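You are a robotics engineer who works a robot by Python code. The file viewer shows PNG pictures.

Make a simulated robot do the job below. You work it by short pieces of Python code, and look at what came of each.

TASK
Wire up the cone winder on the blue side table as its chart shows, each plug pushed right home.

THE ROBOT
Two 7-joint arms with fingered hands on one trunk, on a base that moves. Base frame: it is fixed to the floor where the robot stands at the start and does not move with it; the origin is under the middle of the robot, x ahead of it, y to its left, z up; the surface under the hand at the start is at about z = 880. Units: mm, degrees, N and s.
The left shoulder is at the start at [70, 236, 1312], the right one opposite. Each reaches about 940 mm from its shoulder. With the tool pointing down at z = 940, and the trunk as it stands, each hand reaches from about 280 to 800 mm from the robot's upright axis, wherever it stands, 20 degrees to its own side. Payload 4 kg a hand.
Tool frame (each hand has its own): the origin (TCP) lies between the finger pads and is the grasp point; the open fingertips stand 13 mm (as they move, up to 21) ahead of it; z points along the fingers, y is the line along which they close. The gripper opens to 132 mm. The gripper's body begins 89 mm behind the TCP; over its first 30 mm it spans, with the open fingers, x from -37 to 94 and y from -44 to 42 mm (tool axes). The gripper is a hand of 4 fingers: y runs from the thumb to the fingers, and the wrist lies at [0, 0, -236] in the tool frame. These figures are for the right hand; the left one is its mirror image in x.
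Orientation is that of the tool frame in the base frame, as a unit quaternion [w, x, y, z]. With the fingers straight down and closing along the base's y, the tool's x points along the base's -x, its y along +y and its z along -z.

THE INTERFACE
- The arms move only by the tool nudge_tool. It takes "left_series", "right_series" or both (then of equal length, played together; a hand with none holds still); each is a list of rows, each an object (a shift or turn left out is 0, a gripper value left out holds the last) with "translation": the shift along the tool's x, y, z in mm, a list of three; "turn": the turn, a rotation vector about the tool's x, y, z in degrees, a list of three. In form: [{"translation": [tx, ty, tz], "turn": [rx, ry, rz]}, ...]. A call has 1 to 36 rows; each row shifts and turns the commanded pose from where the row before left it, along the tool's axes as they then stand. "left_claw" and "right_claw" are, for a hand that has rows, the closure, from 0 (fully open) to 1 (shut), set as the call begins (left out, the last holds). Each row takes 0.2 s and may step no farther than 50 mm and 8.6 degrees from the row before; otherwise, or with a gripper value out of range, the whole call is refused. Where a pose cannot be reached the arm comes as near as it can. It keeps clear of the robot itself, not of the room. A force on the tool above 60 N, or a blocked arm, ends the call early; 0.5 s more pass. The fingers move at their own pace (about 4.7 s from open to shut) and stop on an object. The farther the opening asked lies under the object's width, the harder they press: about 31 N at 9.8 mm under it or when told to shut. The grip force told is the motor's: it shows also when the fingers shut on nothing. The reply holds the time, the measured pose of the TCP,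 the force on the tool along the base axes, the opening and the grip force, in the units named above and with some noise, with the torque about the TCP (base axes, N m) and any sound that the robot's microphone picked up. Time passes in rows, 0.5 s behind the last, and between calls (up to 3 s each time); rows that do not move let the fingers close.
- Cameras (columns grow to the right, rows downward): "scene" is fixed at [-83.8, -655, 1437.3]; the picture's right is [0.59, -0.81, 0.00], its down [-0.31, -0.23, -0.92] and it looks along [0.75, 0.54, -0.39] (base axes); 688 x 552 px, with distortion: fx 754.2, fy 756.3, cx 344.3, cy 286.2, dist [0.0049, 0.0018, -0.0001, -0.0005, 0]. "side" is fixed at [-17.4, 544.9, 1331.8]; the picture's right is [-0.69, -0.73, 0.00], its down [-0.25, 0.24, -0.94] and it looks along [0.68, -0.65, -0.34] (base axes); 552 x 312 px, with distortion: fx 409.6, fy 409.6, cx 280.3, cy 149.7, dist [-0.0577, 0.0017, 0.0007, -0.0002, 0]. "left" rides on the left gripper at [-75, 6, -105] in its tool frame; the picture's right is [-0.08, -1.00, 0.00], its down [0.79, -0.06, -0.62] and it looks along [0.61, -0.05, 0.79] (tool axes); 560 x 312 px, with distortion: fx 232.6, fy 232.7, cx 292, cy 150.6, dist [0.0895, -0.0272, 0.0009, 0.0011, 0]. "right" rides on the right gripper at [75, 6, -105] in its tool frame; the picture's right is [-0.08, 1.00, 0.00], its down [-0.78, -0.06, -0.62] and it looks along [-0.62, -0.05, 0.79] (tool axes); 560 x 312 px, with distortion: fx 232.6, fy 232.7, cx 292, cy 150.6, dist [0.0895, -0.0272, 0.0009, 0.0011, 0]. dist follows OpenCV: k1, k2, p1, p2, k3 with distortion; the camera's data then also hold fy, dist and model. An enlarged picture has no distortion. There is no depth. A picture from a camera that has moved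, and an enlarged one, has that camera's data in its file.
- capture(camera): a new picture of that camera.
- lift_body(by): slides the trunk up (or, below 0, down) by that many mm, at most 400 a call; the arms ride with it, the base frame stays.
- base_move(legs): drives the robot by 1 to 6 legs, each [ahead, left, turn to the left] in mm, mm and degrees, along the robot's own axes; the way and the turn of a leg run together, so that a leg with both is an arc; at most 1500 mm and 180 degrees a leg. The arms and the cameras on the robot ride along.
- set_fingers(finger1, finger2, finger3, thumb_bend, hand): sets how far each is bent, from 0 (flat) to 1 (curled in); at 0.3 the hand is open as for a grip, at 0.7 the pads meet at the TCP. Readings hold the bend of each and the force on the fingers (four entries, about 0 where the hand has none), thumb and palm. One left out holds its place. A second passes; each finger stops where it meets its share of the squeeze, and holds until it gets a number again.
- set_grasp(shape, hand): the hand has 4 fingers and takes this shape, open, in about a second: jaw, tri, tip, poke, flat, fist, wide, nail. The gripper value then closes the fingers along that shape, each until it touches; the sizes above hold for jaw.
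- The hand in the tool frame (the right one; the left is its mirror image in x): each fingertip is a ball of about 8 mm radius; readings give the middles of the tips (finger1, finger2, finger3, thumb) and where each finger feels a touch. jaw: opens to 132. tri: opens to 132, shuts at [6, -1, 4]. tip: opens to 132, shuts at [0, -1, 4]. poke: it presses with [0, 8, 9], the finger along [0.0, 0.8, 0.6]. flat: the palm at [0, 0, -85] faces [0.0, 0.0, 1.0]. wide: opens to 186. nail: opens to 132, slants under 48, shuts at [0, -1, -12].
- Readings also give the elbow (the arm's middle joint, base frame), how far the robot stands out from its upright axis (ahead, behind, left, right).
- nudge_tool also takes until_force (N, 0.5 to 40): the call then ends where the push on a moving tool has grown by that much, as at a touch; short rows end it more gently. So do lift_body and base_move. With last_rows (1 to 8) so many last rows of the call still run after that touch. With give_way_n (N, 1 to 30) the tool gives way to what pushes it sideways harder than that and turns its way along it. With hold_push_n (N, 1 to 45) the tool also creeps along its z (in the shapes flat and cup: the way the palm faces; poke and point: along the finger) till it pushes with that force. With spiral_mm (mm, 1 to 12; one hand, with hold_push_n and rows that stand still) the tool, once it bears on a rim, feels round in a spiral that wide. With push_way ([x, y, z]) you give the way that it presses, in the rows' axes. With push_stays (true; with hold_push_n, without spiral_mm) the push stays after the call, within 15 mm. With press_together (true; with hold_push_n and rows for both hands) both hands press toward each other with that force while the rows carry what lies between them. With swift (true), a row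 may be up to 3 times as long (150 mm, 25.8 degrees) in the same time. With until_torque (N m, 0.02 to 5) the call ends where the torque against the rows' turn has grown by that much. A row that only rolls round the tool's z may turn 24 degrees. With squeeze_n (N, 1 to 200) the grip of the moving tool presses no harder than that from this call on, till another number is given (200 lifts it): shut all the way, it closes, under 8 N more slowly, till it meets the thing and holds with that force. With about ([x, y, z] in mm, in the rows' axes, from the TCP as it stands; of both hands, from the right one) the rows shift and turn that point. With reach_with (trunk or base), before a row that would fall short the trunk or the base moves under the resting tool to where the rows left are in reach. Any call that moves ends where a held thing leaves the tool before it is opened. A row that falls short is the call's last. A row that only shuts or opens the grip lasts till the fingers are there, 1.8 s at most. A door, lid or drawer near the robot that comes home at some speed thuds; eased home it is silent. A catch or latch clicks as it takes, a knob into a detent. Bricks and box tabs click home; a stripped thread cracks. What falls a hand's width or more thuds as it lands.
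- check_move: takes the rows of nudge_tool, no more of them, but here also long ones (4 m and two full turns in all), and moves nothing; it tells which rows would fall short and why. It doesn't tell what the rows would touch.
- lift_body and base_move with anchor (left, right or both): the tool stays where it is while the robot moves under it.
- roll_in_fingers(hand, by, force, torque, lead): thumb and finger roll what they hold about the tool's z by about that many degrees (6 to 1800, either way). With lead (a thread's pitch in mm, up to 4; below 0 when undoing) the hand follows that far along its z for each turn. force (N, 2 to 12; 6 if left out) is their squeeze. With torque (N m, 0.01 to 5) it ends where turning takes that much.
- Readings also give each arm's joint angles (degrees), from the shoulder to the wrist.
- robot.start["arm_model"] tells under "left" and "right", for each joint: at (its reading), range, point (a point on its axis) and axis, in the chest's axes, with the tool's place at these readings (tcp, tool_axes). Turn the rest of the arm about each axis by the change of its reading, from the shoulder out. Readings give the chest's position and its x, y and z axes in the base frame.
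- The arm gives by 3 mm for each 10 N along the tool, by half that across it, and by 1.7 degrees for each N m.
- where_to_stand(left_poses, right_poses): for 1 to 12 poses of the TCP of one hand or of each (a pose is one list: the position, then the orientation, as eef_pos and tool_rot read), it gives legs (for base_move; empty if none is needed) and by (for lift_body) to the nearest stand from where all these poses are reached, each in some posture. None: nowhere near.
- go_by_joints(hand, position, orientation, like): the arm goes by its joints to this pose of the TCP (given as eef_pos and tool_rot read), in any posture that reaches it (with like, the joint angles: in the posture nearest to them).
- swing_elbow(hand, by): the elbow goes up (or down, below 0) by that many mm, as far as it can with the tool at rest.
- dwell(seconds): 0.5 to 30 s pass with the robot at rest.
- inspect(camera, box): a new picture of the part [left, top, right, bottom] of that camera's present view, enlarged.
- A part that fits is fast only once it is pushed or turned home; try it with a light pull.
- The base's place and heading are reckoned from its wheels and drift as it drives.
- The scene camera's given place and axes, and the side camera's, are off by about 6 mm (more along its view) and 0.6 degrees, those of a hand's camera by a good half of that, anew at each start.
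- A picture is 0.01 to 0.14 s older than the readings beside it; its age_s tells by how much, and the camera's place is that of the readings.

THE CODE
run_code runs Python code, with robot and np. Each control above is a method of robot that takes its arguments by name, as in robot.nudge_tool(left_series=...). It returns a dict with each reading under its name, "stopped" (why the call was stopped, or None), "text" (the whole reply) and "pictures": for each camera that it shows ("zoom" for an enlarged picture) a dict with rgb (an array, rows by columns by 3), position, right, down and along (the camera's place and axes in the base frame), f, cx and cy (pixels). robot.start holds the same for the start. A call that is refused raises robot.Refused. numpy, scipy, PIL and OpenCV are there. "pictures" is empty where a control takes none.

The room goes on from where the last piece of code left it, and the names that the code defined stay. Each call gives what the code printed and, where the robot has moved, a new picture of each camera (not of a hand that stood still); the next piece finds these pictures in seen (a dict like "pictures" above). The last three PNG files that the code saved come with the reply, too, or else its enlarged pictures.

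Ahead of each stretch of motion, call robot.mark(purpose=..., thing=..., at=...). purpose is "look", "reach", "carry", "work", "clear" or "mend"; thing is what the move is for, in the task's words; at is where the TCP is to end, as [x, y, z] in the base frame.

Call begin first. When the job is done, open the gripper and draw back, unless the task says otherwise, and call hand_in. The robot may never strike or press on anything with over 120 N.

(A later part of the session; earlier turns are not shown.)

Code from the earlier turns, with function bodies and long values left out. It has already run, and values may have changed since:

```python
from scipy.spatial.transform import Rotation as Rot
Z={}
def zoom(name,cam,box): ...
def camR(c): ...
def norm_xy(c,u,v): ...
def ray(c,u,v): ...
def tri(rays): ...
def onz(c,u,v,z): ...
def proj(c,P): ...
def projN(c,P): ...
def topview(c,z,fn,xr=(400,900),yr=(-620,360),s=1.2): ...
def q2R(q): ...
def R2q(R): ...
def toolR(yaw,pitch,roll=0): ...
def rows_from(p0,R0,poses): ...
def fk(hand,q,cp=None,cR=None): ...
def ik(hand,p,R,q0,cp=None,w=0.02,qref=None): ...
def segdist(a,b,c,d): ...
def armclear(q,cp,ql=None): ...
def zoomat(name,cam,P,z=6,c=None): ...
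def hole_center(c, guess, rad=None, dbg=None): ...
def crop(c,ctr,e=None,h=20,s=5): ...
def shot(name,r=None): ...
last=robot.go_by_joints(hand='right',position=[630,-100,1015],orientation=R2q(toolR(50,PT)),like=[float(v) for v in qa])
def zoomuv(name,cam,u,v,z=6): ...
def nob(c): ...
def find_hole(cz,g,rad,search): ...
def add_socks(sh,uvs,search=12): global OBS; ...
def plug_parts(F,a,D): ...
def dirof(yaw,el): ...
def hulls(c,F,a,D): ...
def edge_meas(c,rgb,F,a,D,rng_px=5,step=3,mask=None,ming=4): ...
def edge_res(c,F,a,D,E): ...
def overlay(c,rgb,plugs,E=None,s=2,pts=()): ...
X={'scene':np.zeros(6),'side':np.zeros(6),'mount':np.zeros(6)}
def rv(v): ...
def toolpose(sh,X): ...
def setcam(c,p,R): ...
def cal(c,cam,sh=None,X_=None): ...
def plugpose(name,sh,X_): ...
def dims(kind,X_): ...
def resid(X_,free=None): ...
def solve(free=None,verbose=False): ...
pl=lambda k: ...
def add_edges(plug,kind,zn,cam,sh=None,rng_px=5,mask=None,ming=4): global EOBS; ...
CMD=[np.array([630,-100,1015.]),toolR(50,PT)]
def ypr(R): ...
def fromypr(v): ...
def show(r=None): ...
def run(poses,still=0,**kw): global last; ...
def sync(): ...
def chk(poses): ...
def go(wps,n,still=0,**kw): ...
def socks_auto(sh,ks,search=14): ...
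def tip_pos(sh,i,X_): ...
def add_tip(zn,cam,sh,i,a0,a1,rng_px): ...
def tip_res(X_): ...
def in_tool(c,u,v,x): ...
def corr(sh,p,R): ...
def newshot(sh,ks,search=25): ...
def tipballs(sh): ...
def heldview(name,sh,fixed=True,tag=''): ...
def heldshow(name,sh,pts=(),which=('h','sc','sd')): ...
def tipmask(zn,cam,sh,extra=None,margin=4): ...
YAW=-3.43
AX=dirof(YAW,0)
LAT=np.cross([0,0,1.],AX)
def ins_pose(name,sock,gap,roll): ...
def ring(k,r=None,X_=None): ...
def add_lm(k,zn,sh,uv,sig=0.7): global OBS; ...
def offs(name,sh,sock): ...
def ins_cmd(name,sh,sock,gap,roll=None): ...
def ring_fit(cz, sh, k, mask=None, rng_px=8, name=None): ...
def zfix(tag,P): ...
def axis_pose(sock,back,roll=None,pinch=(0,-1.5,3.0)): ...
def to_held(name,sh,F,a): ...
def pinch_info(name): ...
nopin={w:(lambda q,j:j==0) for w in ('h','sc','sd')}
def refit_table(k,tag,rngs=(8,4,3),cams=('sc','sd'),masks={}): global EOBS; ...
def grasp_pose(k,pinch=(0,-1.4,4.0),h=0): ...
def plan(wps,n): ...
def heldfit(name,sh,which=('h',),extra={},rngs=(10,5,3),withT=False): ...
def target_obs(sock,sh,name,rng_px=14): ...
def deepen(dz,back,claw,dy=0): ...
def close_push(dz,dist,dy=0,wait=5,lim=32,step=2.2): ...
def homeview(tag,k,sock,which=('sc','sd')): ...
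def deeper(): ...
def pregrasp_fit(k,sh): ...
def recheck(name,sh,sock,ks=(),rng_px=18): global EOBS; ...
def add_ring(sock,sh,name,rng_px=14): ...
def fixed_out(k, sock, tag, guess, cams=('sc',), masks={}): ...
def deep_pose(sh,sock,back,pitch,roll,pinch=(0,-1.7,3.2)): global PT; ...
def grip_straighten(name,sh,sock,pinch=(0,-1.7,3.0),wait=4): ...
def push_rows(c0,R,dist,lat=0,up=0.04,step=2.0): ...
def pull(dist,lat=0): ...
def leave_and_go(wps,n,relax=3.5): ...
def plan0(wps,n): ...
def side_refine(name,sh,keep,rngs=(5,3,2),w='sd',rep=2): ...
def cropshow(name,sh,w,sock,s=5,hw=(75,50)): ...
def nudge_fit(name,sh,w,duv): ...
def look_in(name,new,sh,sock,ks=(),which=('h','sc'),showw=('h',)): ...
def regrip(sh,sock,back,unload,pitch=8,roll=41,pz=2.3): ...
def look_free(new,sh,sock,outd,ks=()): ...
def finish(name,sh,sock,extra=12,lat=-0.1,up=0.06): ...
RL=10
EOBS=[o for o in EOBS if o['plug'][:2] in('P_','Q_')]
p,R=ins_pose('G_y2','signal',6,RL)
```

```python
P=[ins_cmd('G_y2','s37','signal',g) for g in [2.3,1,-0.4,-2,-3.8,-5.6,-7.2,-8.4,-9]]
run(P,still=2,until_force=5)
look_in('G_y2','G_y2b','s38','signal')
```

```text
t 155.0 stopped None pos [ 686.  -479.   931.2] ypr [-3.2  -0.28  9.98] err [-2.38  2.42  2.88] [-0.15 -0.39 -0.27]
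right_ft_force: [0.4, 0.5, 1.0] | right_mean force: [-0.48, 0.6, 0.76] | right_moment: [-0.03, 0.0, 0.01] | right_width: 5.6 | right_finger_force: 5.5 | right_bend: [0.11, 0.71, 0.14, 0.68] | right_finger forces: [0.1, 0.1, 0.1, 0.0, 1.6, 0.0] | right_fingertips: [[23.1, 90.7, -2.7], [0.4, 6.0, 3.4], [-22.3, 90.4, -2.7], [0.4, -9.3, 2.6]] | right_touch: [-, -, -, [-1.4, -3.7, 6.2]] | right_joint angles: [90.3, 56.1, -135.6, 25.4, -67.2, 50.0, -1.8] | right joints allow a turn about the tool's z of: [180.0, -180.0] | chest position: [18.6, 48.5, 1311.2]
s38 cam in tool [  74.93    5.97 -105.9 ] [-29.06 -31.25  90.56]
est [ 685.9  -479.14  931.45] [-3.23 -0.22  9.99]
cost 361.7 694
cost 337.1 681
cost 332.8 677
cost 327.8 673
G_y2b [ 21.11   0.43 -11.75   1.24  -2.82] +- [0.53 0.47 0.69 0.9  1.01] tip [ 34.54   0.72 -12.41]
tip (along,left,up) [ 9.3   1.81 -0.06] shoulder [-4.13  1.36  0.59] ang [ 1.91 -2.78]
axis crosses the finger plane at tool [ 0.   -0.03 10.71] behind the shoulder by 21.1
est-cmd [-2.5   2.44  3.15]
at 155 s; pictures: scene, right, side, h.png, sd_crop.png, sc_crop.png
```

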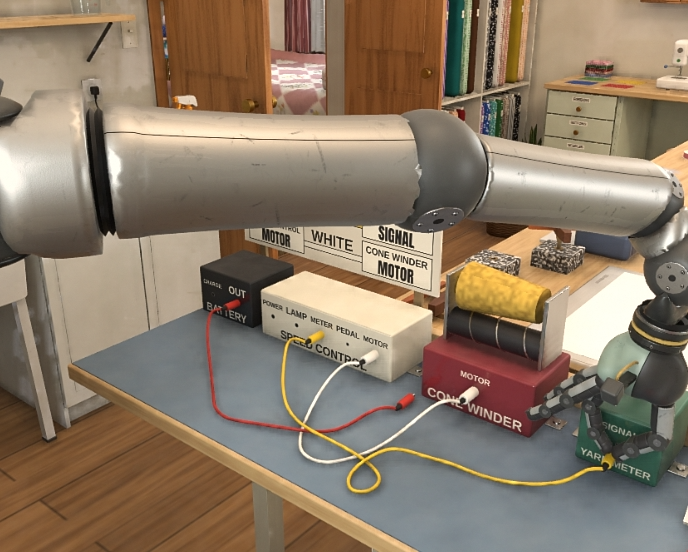

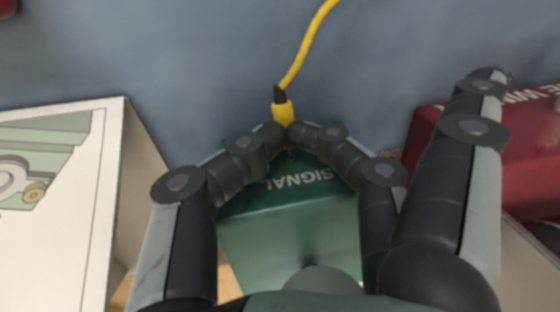

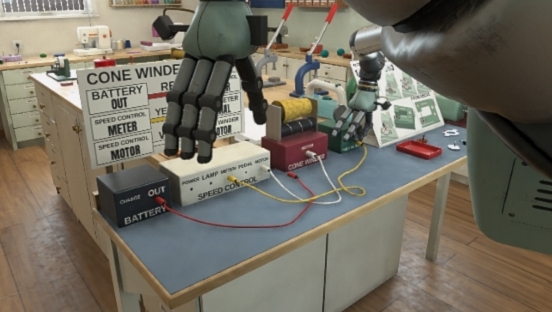

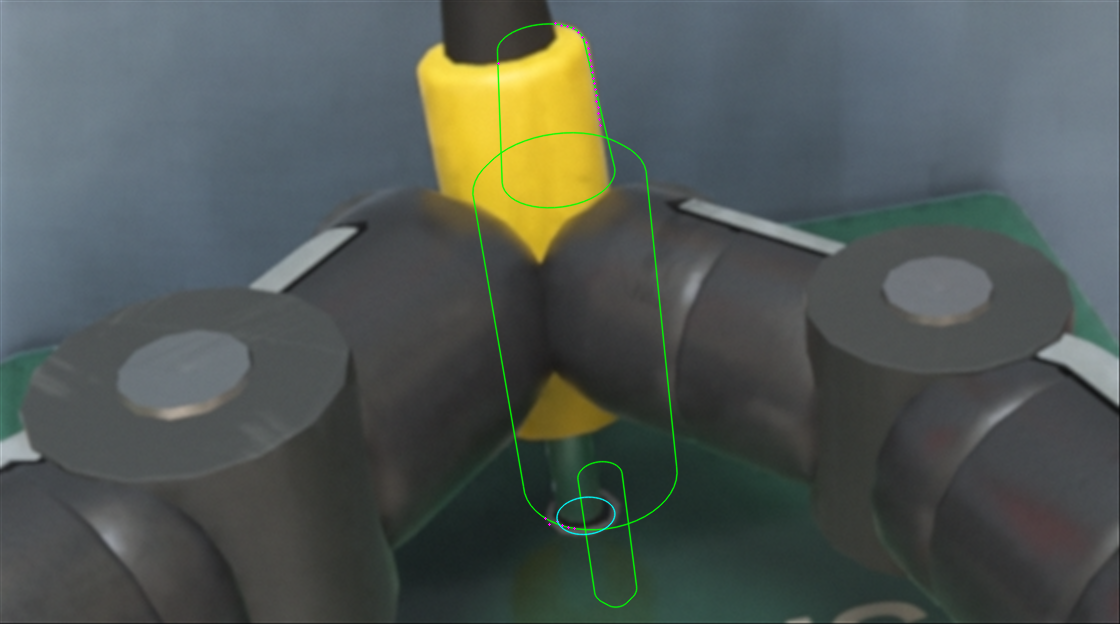

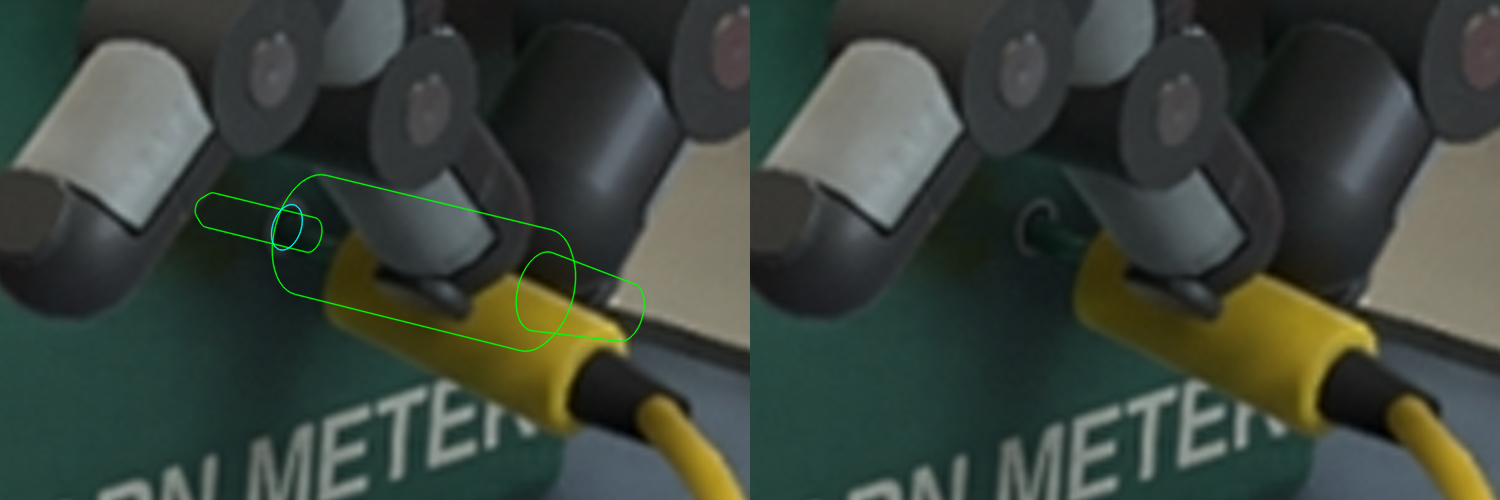

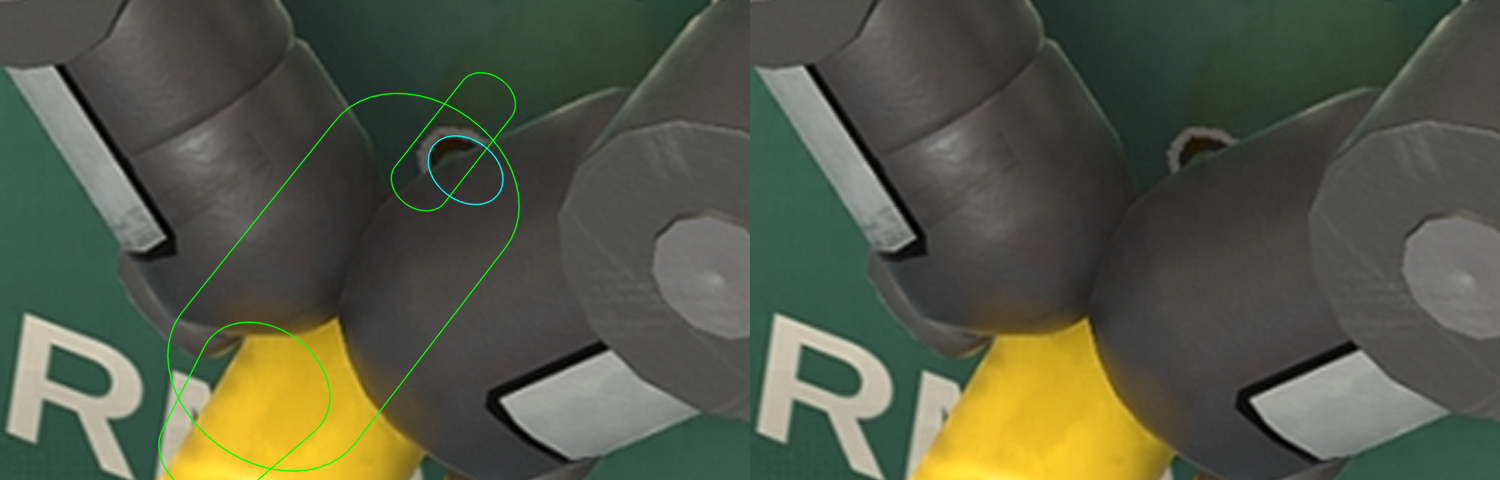

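```python
EOBS=[o for o in EOBS if o['plug'][:2] in('P_','Q_')]
X['T_s38']=np.array([0.3,1.5,0.3,0,0,0.])
a=dirof(YAW+1,10);to_held('G_y2c','s38',X['L_signal']-a*10+[0,0,-0.5],a);heldview('G_y2c','s38')
heldfit('G_y2c','s38',('h','sc','sd'),nopin,rngs=(22,14,8,3),withT=True);offs('G_y2c','s38','signal');pinch_info('G_y2c')
heldshow('G_y2c','s38',[ring('signal')],('h',));cropshow('G_y2c','s38','sd','signal');cropshow('G_y2c','s38','sc','signal',s=3,hw=(125,110))
```

```text
cost 375.5 811
cost 348.5 815
cost 339.2 815
cost 334.2 811
G_y2c [ 14.7   -1.98 -13.98   3.49   8.21] +- [0.23 0.06 0.5  0.13 0.65] tip [ 27.99  -1.17 -12.06]
tip (along,left,up) [ 3.24 -0.03 -0.04] shoulder [-10.06  -0.54  -2.02] ang [2.14 8.43]
axis crosses the finger plane at tool [ 0.   -2.87 16.1 ] behind the shoulder by 14.9
at 155 s; pictures: h.png, sd_crop.png, sc_crop.png
```

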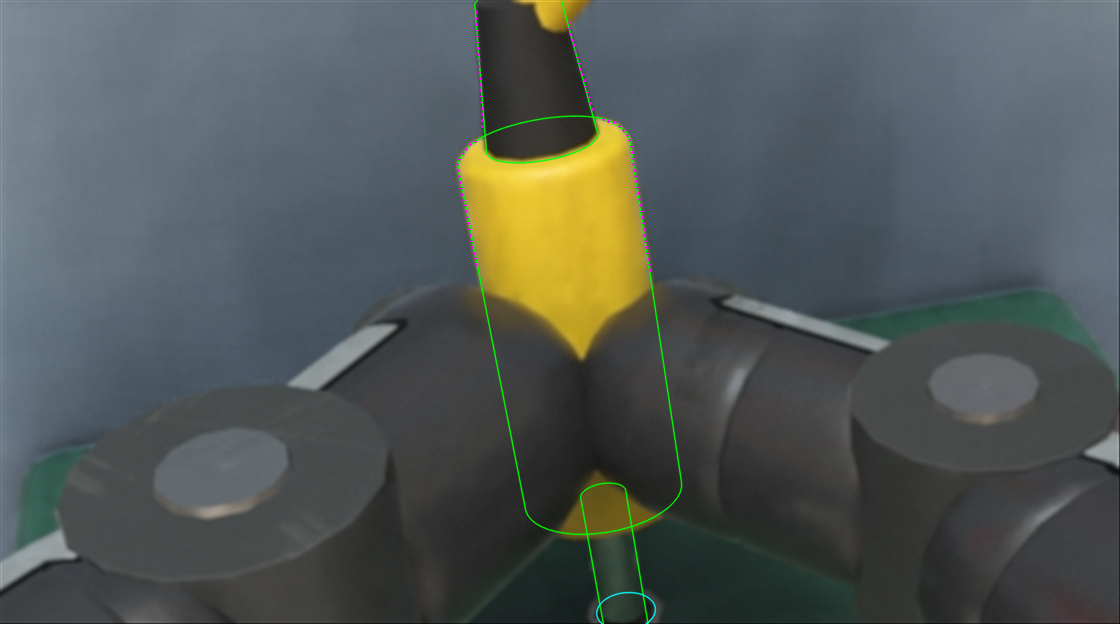

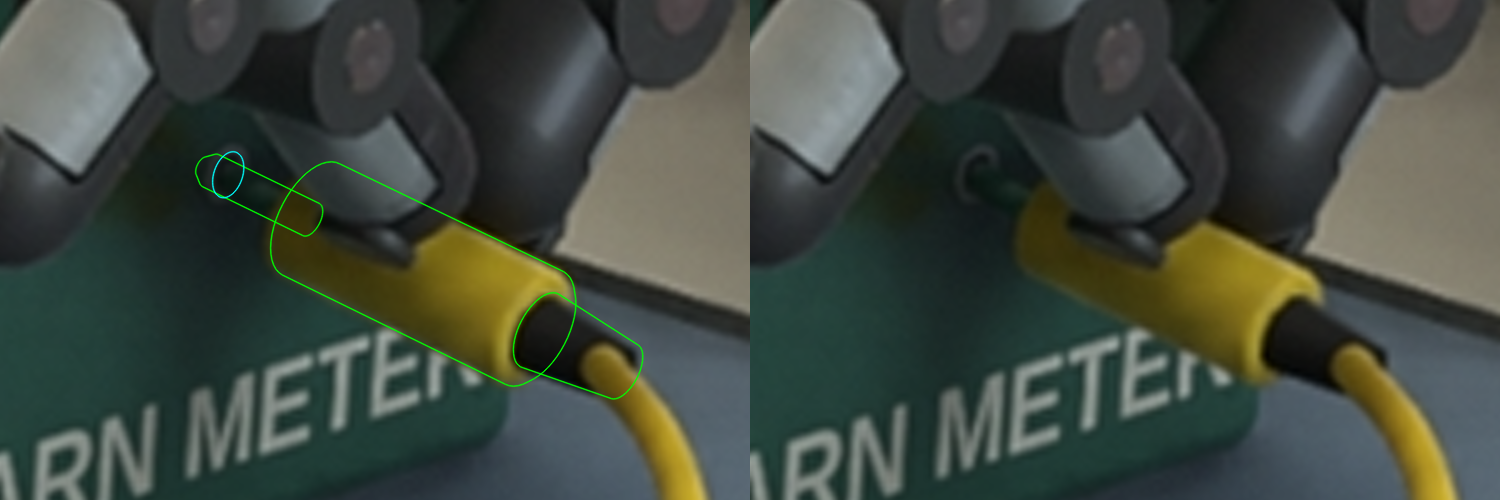

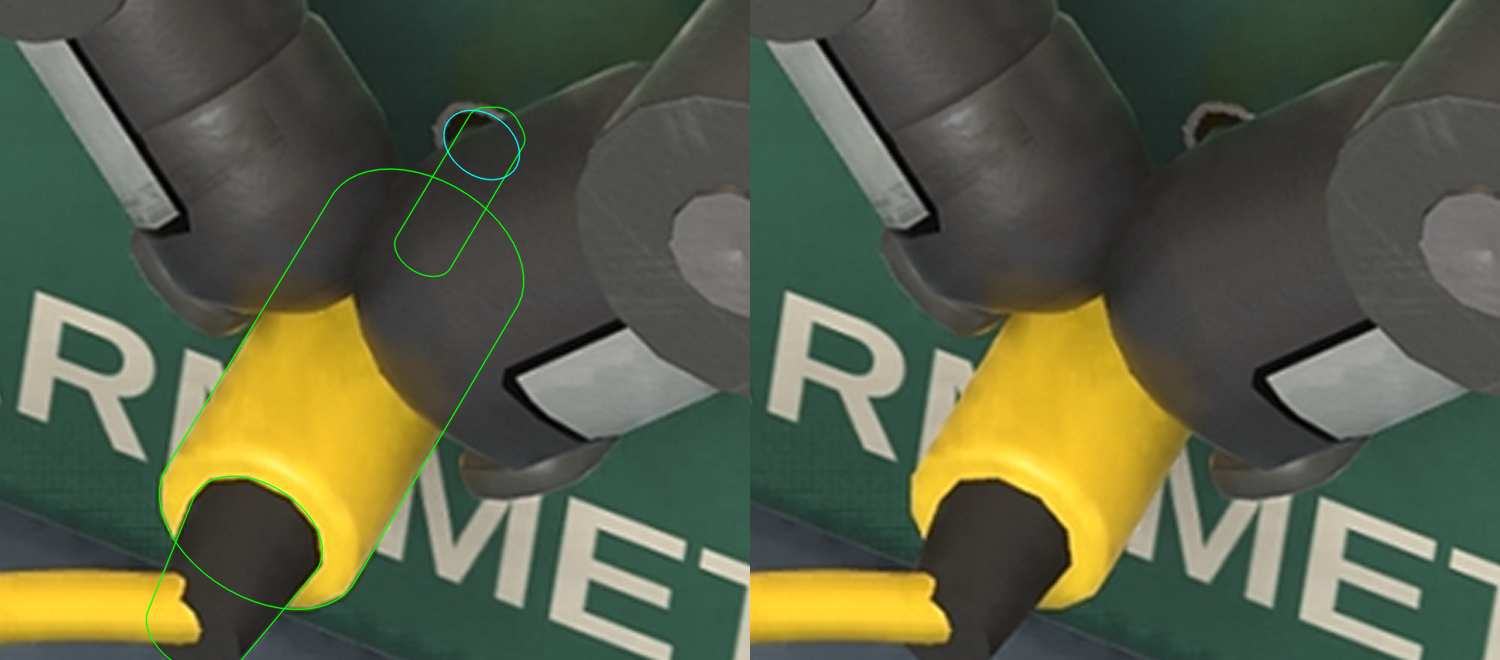

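```python
F,a=plugpose('G_y2c','s38',X)
PT=22;Rt=fromypr([YAW+1,0,13]);PT=0
pt=F-a*20+[0,0,0.8]-Rt@np.array([0,-1.6,3.0])
pt=pt-np.array([-0.5,2.4,0.6]);print(pt-CMD[0])
robot.mark(purpose='mend',thing='yellow plug',at=[float(v) for v in pt])
P=[(CMD[0].copy(),CMD[1])]*3+plan([(pt,Rt)],7);assert chk(P)
run(P,right_claw=0.84)
newshot('s39',[]);X['T_s39']=np.array([0.3,1.5,0.3,0,0,0.]);to_held('G_y2d','s39',F,a);heldview('G_y2d','s39')
heldfit('G_y2d','s39',('h','sc','sd'),nopin,rngs=(26,16,8,3),withT=True);offs('G_y2d','s39','signal');pinch_info('G_y2d');print('est-cmd',toolpose('s39',X)[0]-CMD[0])
heldshow('G_y2d','s39',[ring('signal')],('h',));cropshow('G_y2d','s39','sd','signal');cropshow('G_y2d','s39','sc','signal',s=3,hw=(125,110))
```

```text
[ -7.71   1.19 -10.72]
every row is in reach
t 158.1 stopped None pos [ 676.2 -477.3  918.5] ypr [-7.67 21.18 13.96] err [-4.47  2.93  0.9 ] [-0.05 -0.23 -0.02]
right_ft_force: [0.1, 0.6, 0.7] | right_moment: [-0.02, -0.01, 0.02] | right_width: 20.0 | right_finger_force: 0.0 | right_bend: [0.01, 0.64, 0.01, 0.64] | right_finger forces: [0.1, 0.0, 0.1, 0.0, 0.1, 0.0] | right_fingertips: [[22.8, 101.4, -12.3], [0.2, 18.8, 4.8], [-22.9, 101.9, -11.3], [-0.1, -20.2, 3.8]] | right_joint angles: [87.9, 89.2, -109.4, 71.4, -45.8, 16.7, 11.0] | right joints allow a turn about the tool's z of: [160.0, -180.0] | chest position: [18.3, 47.9, 1311.2]
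s39 cam in tool [  73.79    6.49 -104.54] [-28.84 -31.48  90.64]
est [ 676.63 -477.31  918.38] [-7.8  21.2  13.91]
cost 434.8 911
cost 401.3 916
cost 357.0 916
cost 344.4 909
G_y2d [ 21.91  -1.62  -9.21   2.63 -15.94] +- [0.31 0.06 0.37 0.11 0.32] tip [ 34.83  -1.03 -12.9 ]
tip (along,left,up) [ 3.02 -0.06  0.29] shoulder [-10.34  -0.51  -1.17] ang [1.92 6.24]
axis crosses the finger plane at tool [ 0.   -2.63  2.94] behind the shoulder by 22.8
est-cmd [-3.59  3.61  1.29]
at 158 s; pictures: scene, right, side, h.png, sd_crop.png, sc_crop.png
```

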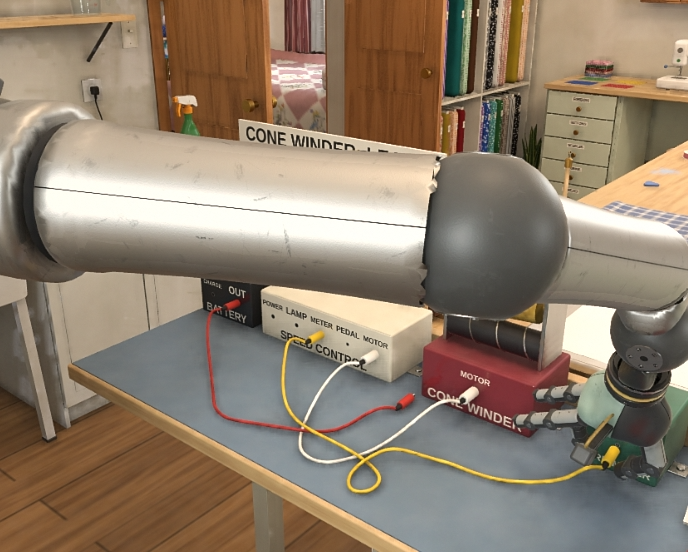

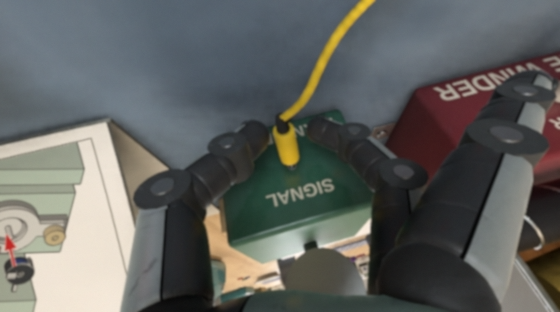

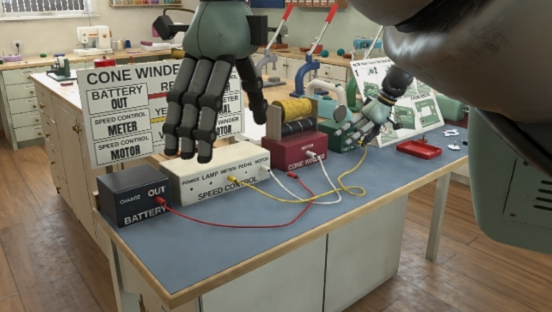

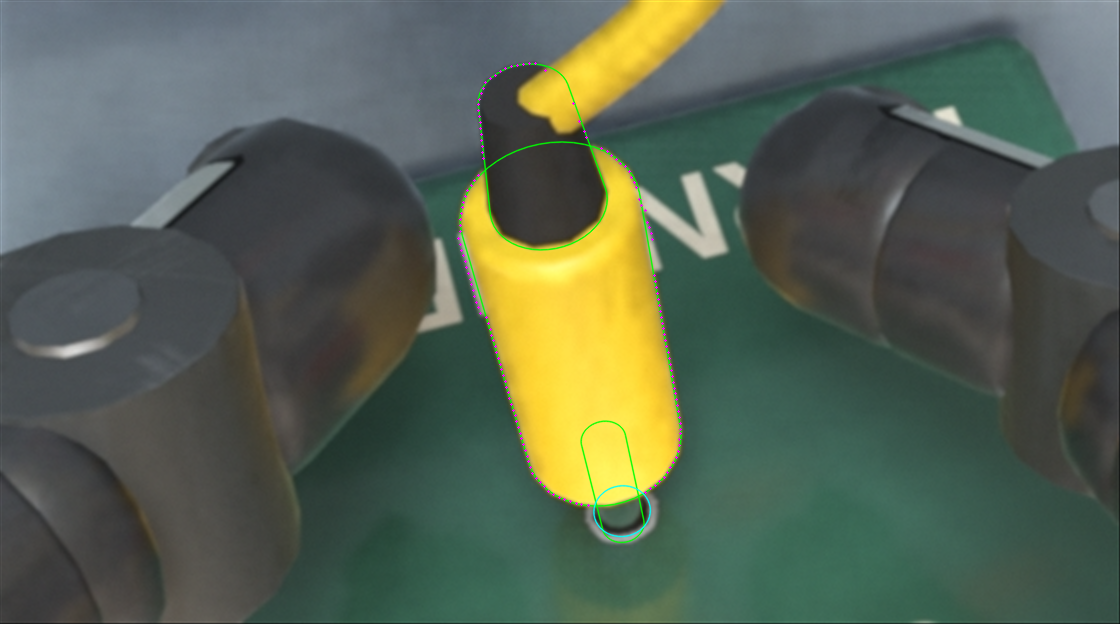

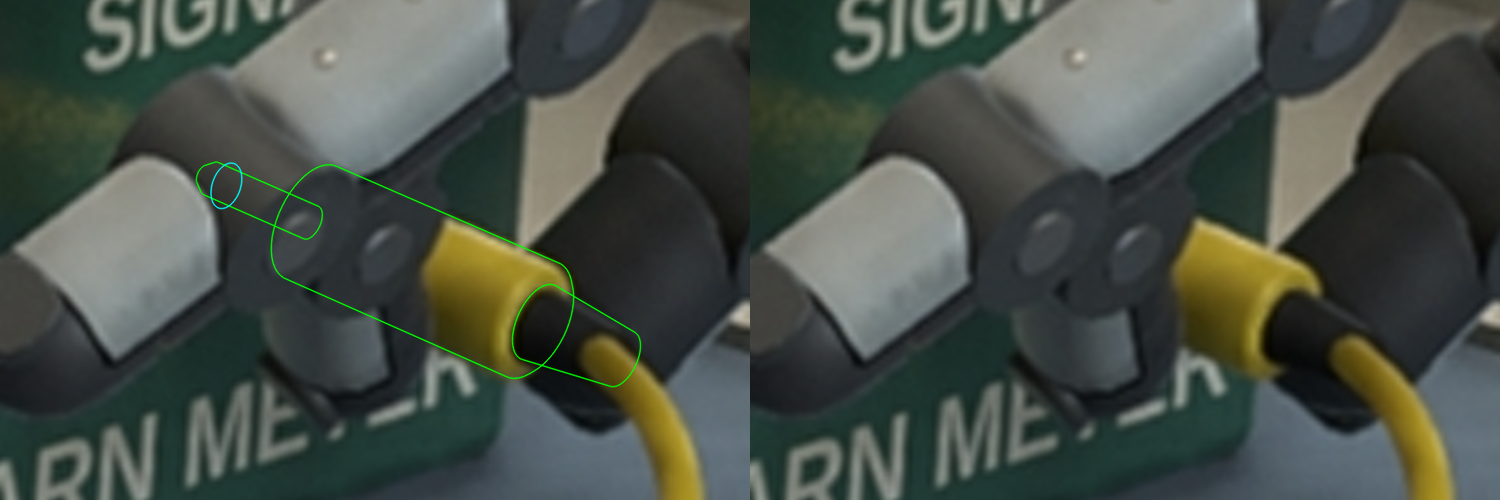

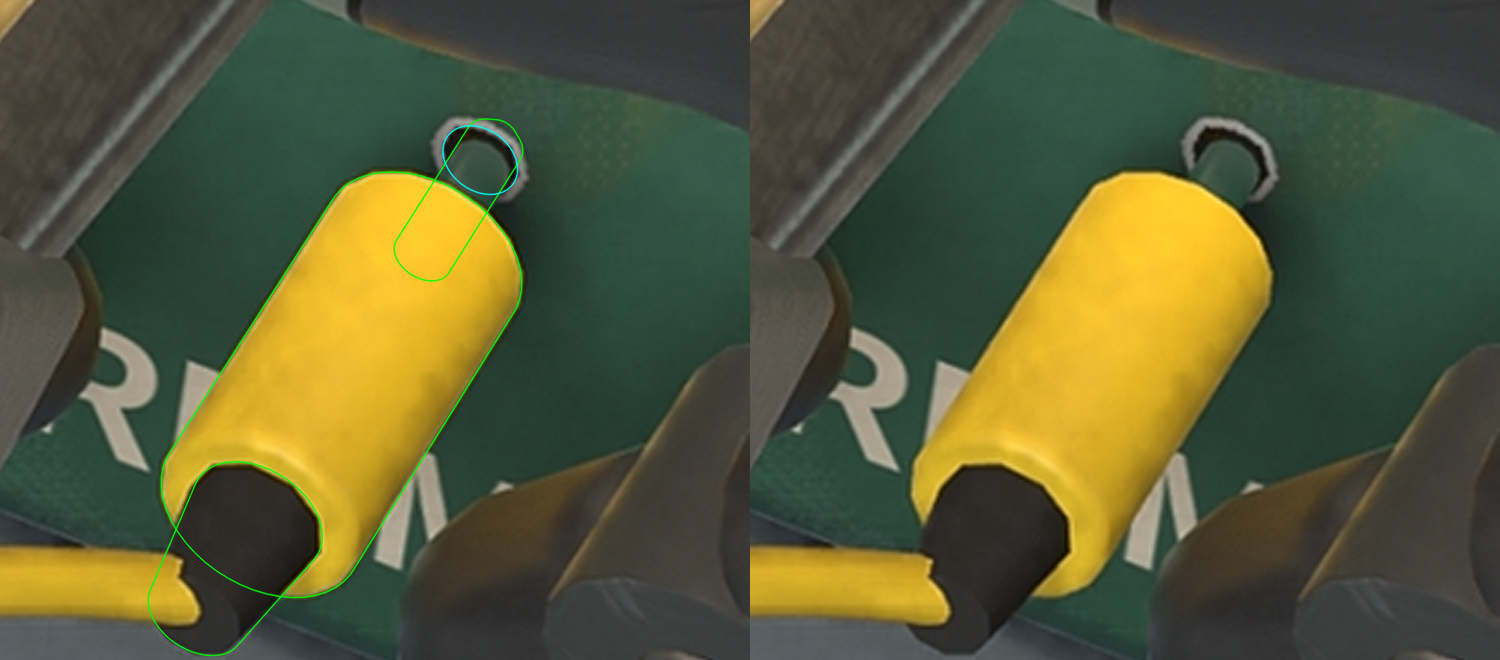

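```python
F,a=plugpose('G_y2d','s39',X);pe,Re=toolpose('s39',X);pin=np.array([0,-1.8,2.7]);s=21
rot=Rot.from_rotvec(np.cross(AX,a)).as_matrix()
A=corr('s39',F-a*s-Re@pin,Re);RB=rot.T@Re
outd=-(F-X['L_signal'])@AX
B=corr('s39',X['L_signal']-AX*(outd+s)-RB@pin,RB);print(A[0]-CMD[0],B[0]-CMD[0],ypr(B[1]))
assert chk([A,B,(B[0]+AX*26,B[1])])
run(plan([A],2),still=4,right_claw=1.0,squeeze_n=200)
assert last['right_finger_force']>24 and last['right_width']>6.5
robot.mark(purpose='work',thing='yellow plug into YARN METER SIGNAL',at=[float(v) for v in B[0]+AX*outd])
run(plan([(B[0]+AX*1,B[1])],3)+push_rows(B[0]+AX*1,B[1],outd+12,lat=0.03,up=0.04),still=2,until_force=30)
homeview('s40','y2','signal',('sc','sd'))
```

```text
[ 1.86 -0.81 -0.21] [2.15 0.42 3.34] [-9.36 15.2  13.39]
every row is in reach
t 160.6 stopped None pos [ 680.  -480.4  917.7] ypr [-7.91 21.15 14.  ] err [-2.52  0.64  0.3 ] [-0.29 -0.26  0.02]
right_ft_force: [-1.9, 2.2, -1.5] | right_mean force: [-1.02, 0.63, -0.16] | right_moment: [-0.01, -0.02, 0.02] | right_width: 6.9 | right_finger_force: 23.6 | right_bend: [0.18, 0.69, 0.26, 0.68] | right_finger forces: [0.0, 14.2, 0.0, 0.0, 12.5, 0.1] | right_fingertips: [[22.7, 84.8, 1.0], [0.2, 10.1, 4.5], [-22.6, 77.7, 4.1], [-0.3, -11.3, 2.9]] | right_touch: [-, [-0.9, 6.7, 2.5], -, [-0.8, -5.5, 0.3]] | right_joint angles: [87.5, 88.6, -109.5, 70.1, -45.4, 17.5, 10.8] | right joints allow a turn about the tool's z of: [160.0, -180.0] | chest position: [17.4, 47.7, 1311.7]
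Traceback (most recent call last):
  File "code88", line 9, in <module>
    assert last['right_finger_force']>24 and last['right_width']>6.5
           ^^^^^^^^^^^^^^^^^^^^^^^^^^^^^^^^^^^^^^^^^^^^^^^^^^^^^^^^^
AssertionError
at 161 s; pictures: scene, right, side
```

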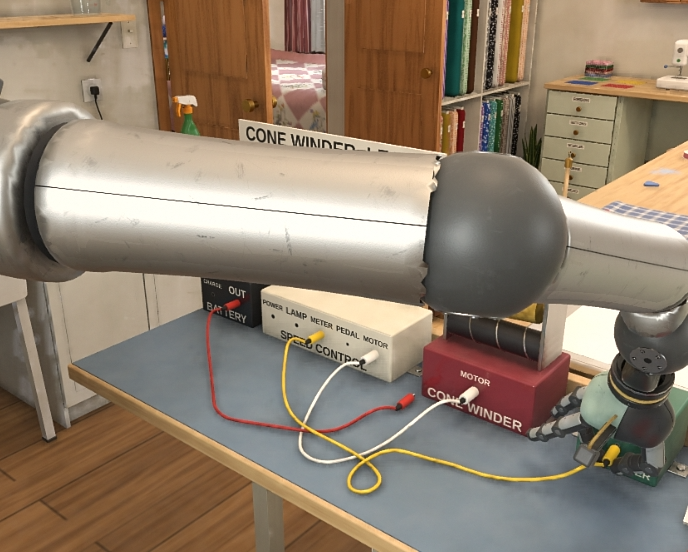

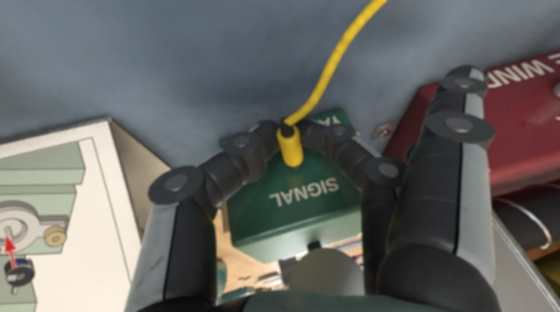

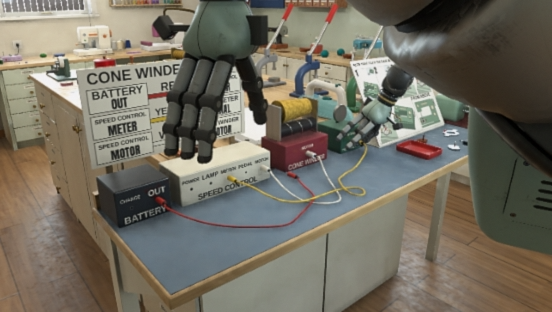

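```python
newshot('s41',[]);X['T_s41']=np.array([0.3,1.5,0.3,0,0,0.]);to_held('G_y2e','s41',F,a);heldview('G_y2e','s41')
heldfit('G_y2e','s41',('h','sc','sd'),nopin,rngs=(26,16,8,3),withT=True);offs('G_y2e','s41','signal');q,s=pinch_info('G_y2e');print('est-cmd',toolpose('s41',X)[0]-CMD[0])
heldshow('G_y2e','s41',[ring('signal')],('h',))
F,a=plugpose('G_y2e','s41',X);pe,Re=toolpose('s41',X);assert 0<q[2]<5
RB=Rot.from_rotvec(np.cross(AX,a)).as_matrix().T@Re;outd=-(F-X['L_signal'])@AX
B=corr('s41',X['L_signal']-AX*(outd+s)-RB@q,RB);print(B[0]-CMD[0],ypr(B[1]),outd);assert np.linalg.norm(B[0]-CMD[0])<6 and 8<outd<12
robot.mark(purpose='work',thing='yellow plug into YARN METER SIGNAL',at=[float(v) for v in B[0]+AX*outd])
run(plan([(B[0]+AX*1,B[1])],3)+push_rows(B[0]+AX*1,B[1],outd+12,lat=0.03,up=0.04),still=2,until_force=30)
homeview('s42','y2','signal',('sc','sd'))
```

```text
s41 cam in tool [  77.12    6.2  -105.12] [-28.93 -31.34  90.5 ]
est [ 679.11 -480.32  917.29] [-7.95 21.19 13.96]
cost 367.1 763
cost 353.6 783
cost 340.6 768
cost 337.6 769
G_y2e [ 20.42   0.87  -6.71   2.53 -20.71] +- [0.49 0.06 0.55 0.17 0.34] tip [ 32.99   1.43 -11.46]
tip (along,left,up) [ 2.87 -0.29  0.23] shoulder [-10.56  -0.93  -0.14] ang [2.69 1.56]
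axis crosses the finger plane at tool [ 0.   -0.03 -1.02] behind the shoulder by 21.9
est-cmd [-3.47  1.94  0.25]
Traceback (most recent call last):
  File "code89", line 5, in <module>
    F,a=plugpose('G_y2e','s41',X);pe,Re=toolpose('s41',X);assert 0<q[2]<5
                                                                 ^^^^^^^^
AssertionError
at 161 s; pictures: h.png
```

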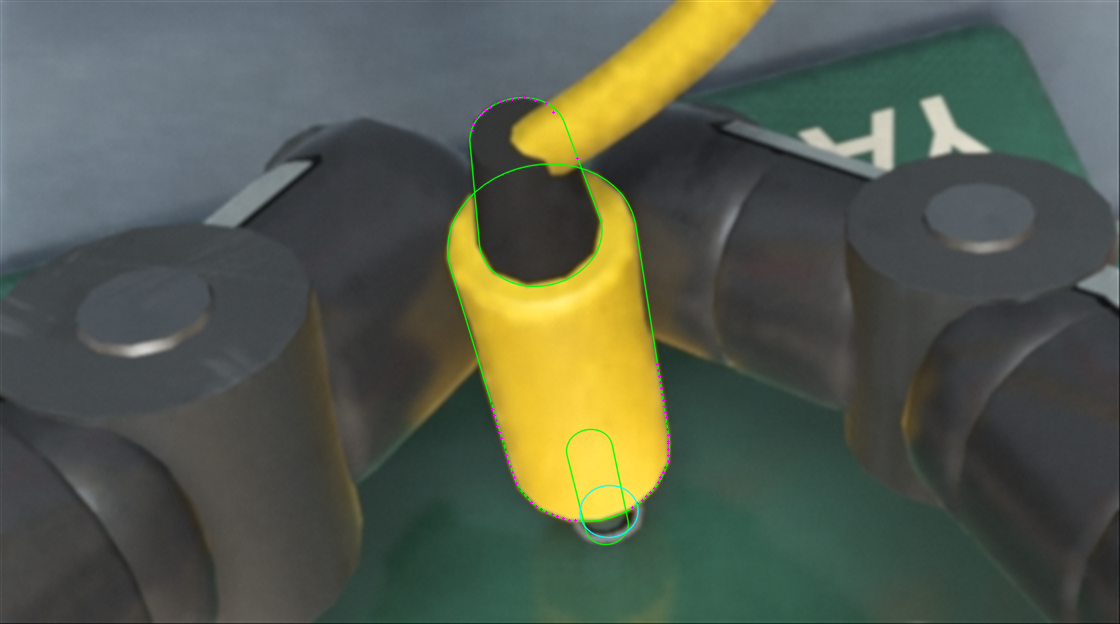

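```python
RB=Rot.from_rotvec(np.cross(AX,a)).as_matrix().T@Re;outd=-(F-X['L_signal'])@AX
B=corr('s41',X['L_signal']-AX*(outd+s)-RB@q,RB);print(B[0]-CMD[0],ypr(B[1]),outd);assert np.linalg.norm(B[0]-CMD[0])<6 and 8<outd<12
robot.mark(purpose='work',thing='yellow plug into YARN METER SIGNAL',at=[float(v) for v in B[0]+AX*outd])
run(plan([(B[0]+AX*1-LAT*0.4,B[1])],2)+push_rows(B[0]+AX*1-LAT*0.4,B[1],outd+11,lat=0.03,up=0.04),still=2,until_force=30)
homeview('s42','y2','signal',('sc','sd'))
```

```text
[0.07 1.93 0.72] [-10.26  19.86  13.81] 10.555886909471168
t 162.9 stopped stopped in row 11 (right hand): the held thing left the tool; the commanded pose is now the measured one pos [ 695.9 -478.   919.7] ypr [-10.4   19.95  13.77] err [-9.22  2.21  0.72] [-0.15  0.09 -0.05]
right_ft_force: [-0.6, -0.3, 0.6] | right_moment: [0.02, 0.0, 0.0] | right_width: 0.0 | right_finger_force: 30.3 | right_bend: [0.16, 0.71, 0.13, 0.7] | right_finger forces: [0.1, 0.0, 0.0, 0.1, 0.0, 0.0] | right_fingertips: [[23.4, 87.1, 0.0], [-0.9, 4.3, 5.7], [-23.7, 90.2, -3.0], [0.0, -5.8, 3.3]] | right_joint angles: [87.4, 84.9, -108.7, 66.0, -47.4, 17.5, 13.2] | right joints allow a turn about the tool's z of: [160.0, -190.0] | chest position: [17.7, 47.8, 1312.1] | stopped in row 11 (right hand): the held thing left the tool; the commanded pose is now the measured one
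at 163 s; pictures: scene, right, side, sc.png, sd.png
```

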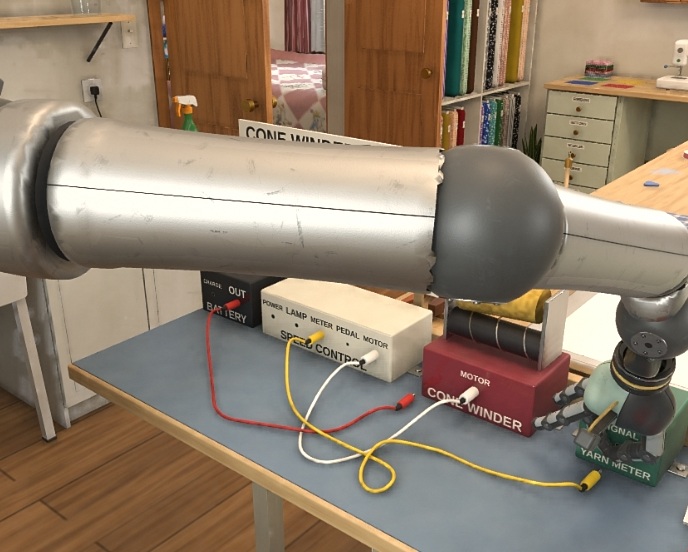

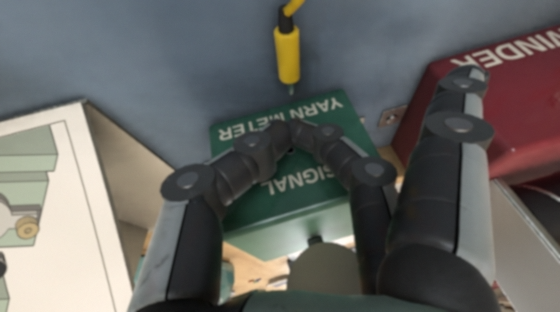

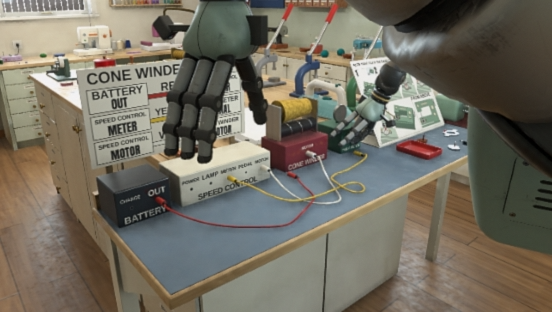

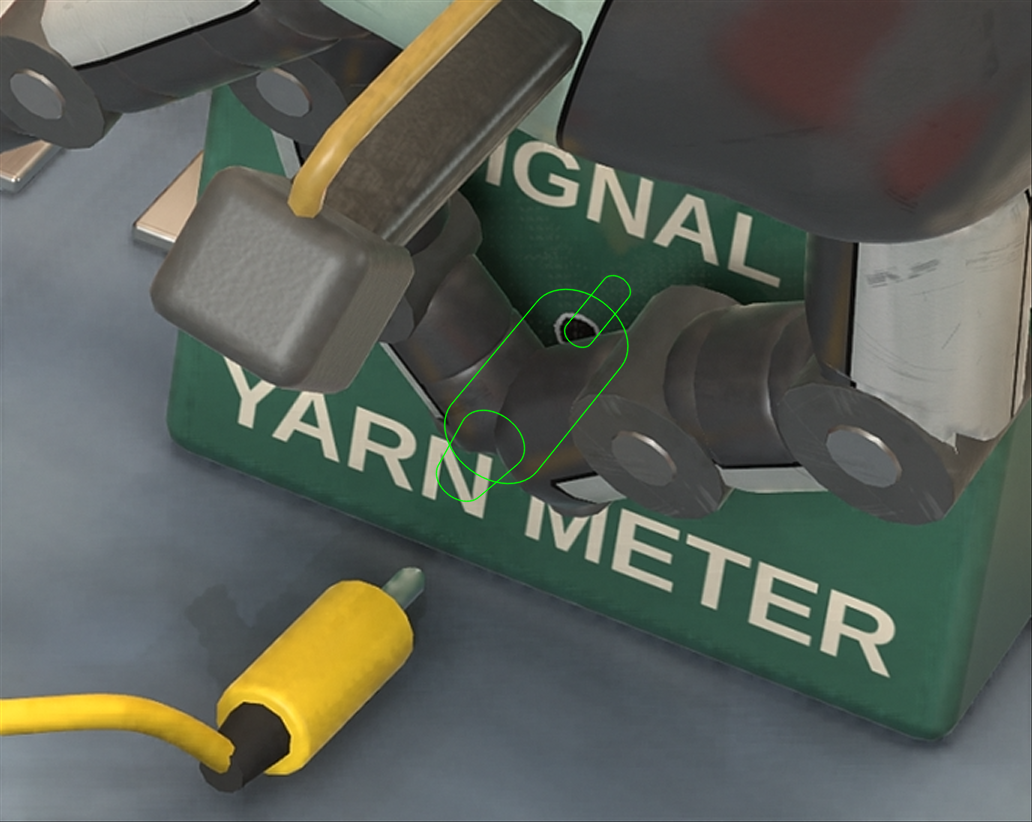

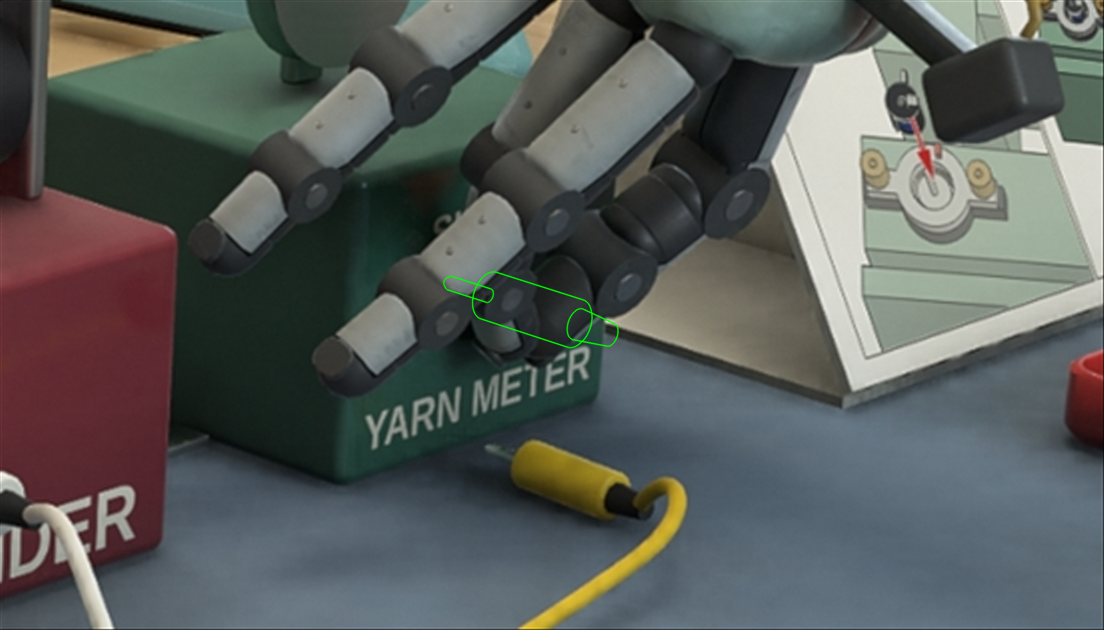

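```python
EOBS=[o for o in EOBS if o['plug'][:2] in('P_','Q_')]
cs=cal(Z['s42_sc'],'scene');cd=cal(Z['s42_sd'],'side')
t,e1=tri([ray(cs,412/1.5,577/1.5),ray(cd,487/2,449/2)]);b,e2=tri([ray(cs,222/1.5,768/1.5),ray(cd,643/2,505/2)]);print(t,b,e1,e2)
a=(t-b)/np.linalg.norm(t-b);X['Q_y2']=np.r_[b+a*38,np.degrees(np.arctan2(a[1],a[0])),0]
refit_table('y2','y2d',rngs=(12,8,4,3))
heldshow('Q_y2','y2d',[],('sc',))
g,R=grasp_pose('y2',h=22);R=fromypr(ypr(R)+[0,0,-0.8]);g=g-np.array([-1,2.4,0.6])
robot.mark(purpose='mend',thing='yellow plug',at=[float(v) for v in grasp_pose('y2',h=4)[0]])
go([(g,R)],9,right_claw=0.85)
pregrasp_fit('y2','s43')
```

```text
[ 699.54 -467.26  885.18] [ 649.22 -461.2   885.96] [np.float64(0.06681657100626945), np.float64(0.06681657100621283)] [np.float64(0.4151397066113709), np.float64(0.4151397066113391)]
cost 369.1 838
cost 353.9 838
cost 341.7 837
cost 342.3 840
Q_y2 [ 686.34 -465.95  885.41   -7.04    0.07] +- [0.19 0.07 0.14 0.17 0.25] was [557.91 217.44 885.74  84.87   0.  ]
every row is in reach
t 166.3 stopped None pos [ 668.  -464.1  910.7] ypr [-6.99  0.06 -0.92] err [ 0.34  0.4  -0.11] [ 0.05  0.06 -0.12]
right_ft_force: [-0.1, -0.3, -0.4] | right_moment: [-0.04, 0.0, -0.01] | right_width: 21.4 | right_finger_force: 0.0 | right_bend: [0.01, 0.64, 0.01, 0.63] | right_finger forces: [0.0, 0.1, 0.0, 0.0, 0.0, 0.0] | right_fingertips: [[23.5, 102.5, -10.6], [-0.4, 17.6, 4.3], [-22.5, 103.1, -13.0], [0.0, -18.6, 2.5]] | right_joint angles: [90.4, 68.2, -112.4, 51.4, -72.5, 12.7, 9.7] | right joints allow a turn about the tool's z of: [170.0, -190.0] | chest position: [18.2, 48.1, 1312.1]
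s43 cam in tool [  74.56    4.97 -105.47] [-28.92 -31.06  90.49]
est [ 667.93 -464.56  910.75] [-6.97  0.01 -0.9 ]
cost 398.8 1041
cost 369.5 1045
cost 369.2 1048
cost 369.0 1049
[ 686.16 -466.02  885.47   -7.22   -0.06] [ 1.03  1.65  0.51  0.03 -0.02 -0.01] [1.3  1.59 0.46] [-6.98  0.03 -0.87]
at 166 s; pictures: scene, right, side, sc.png, h.png
```

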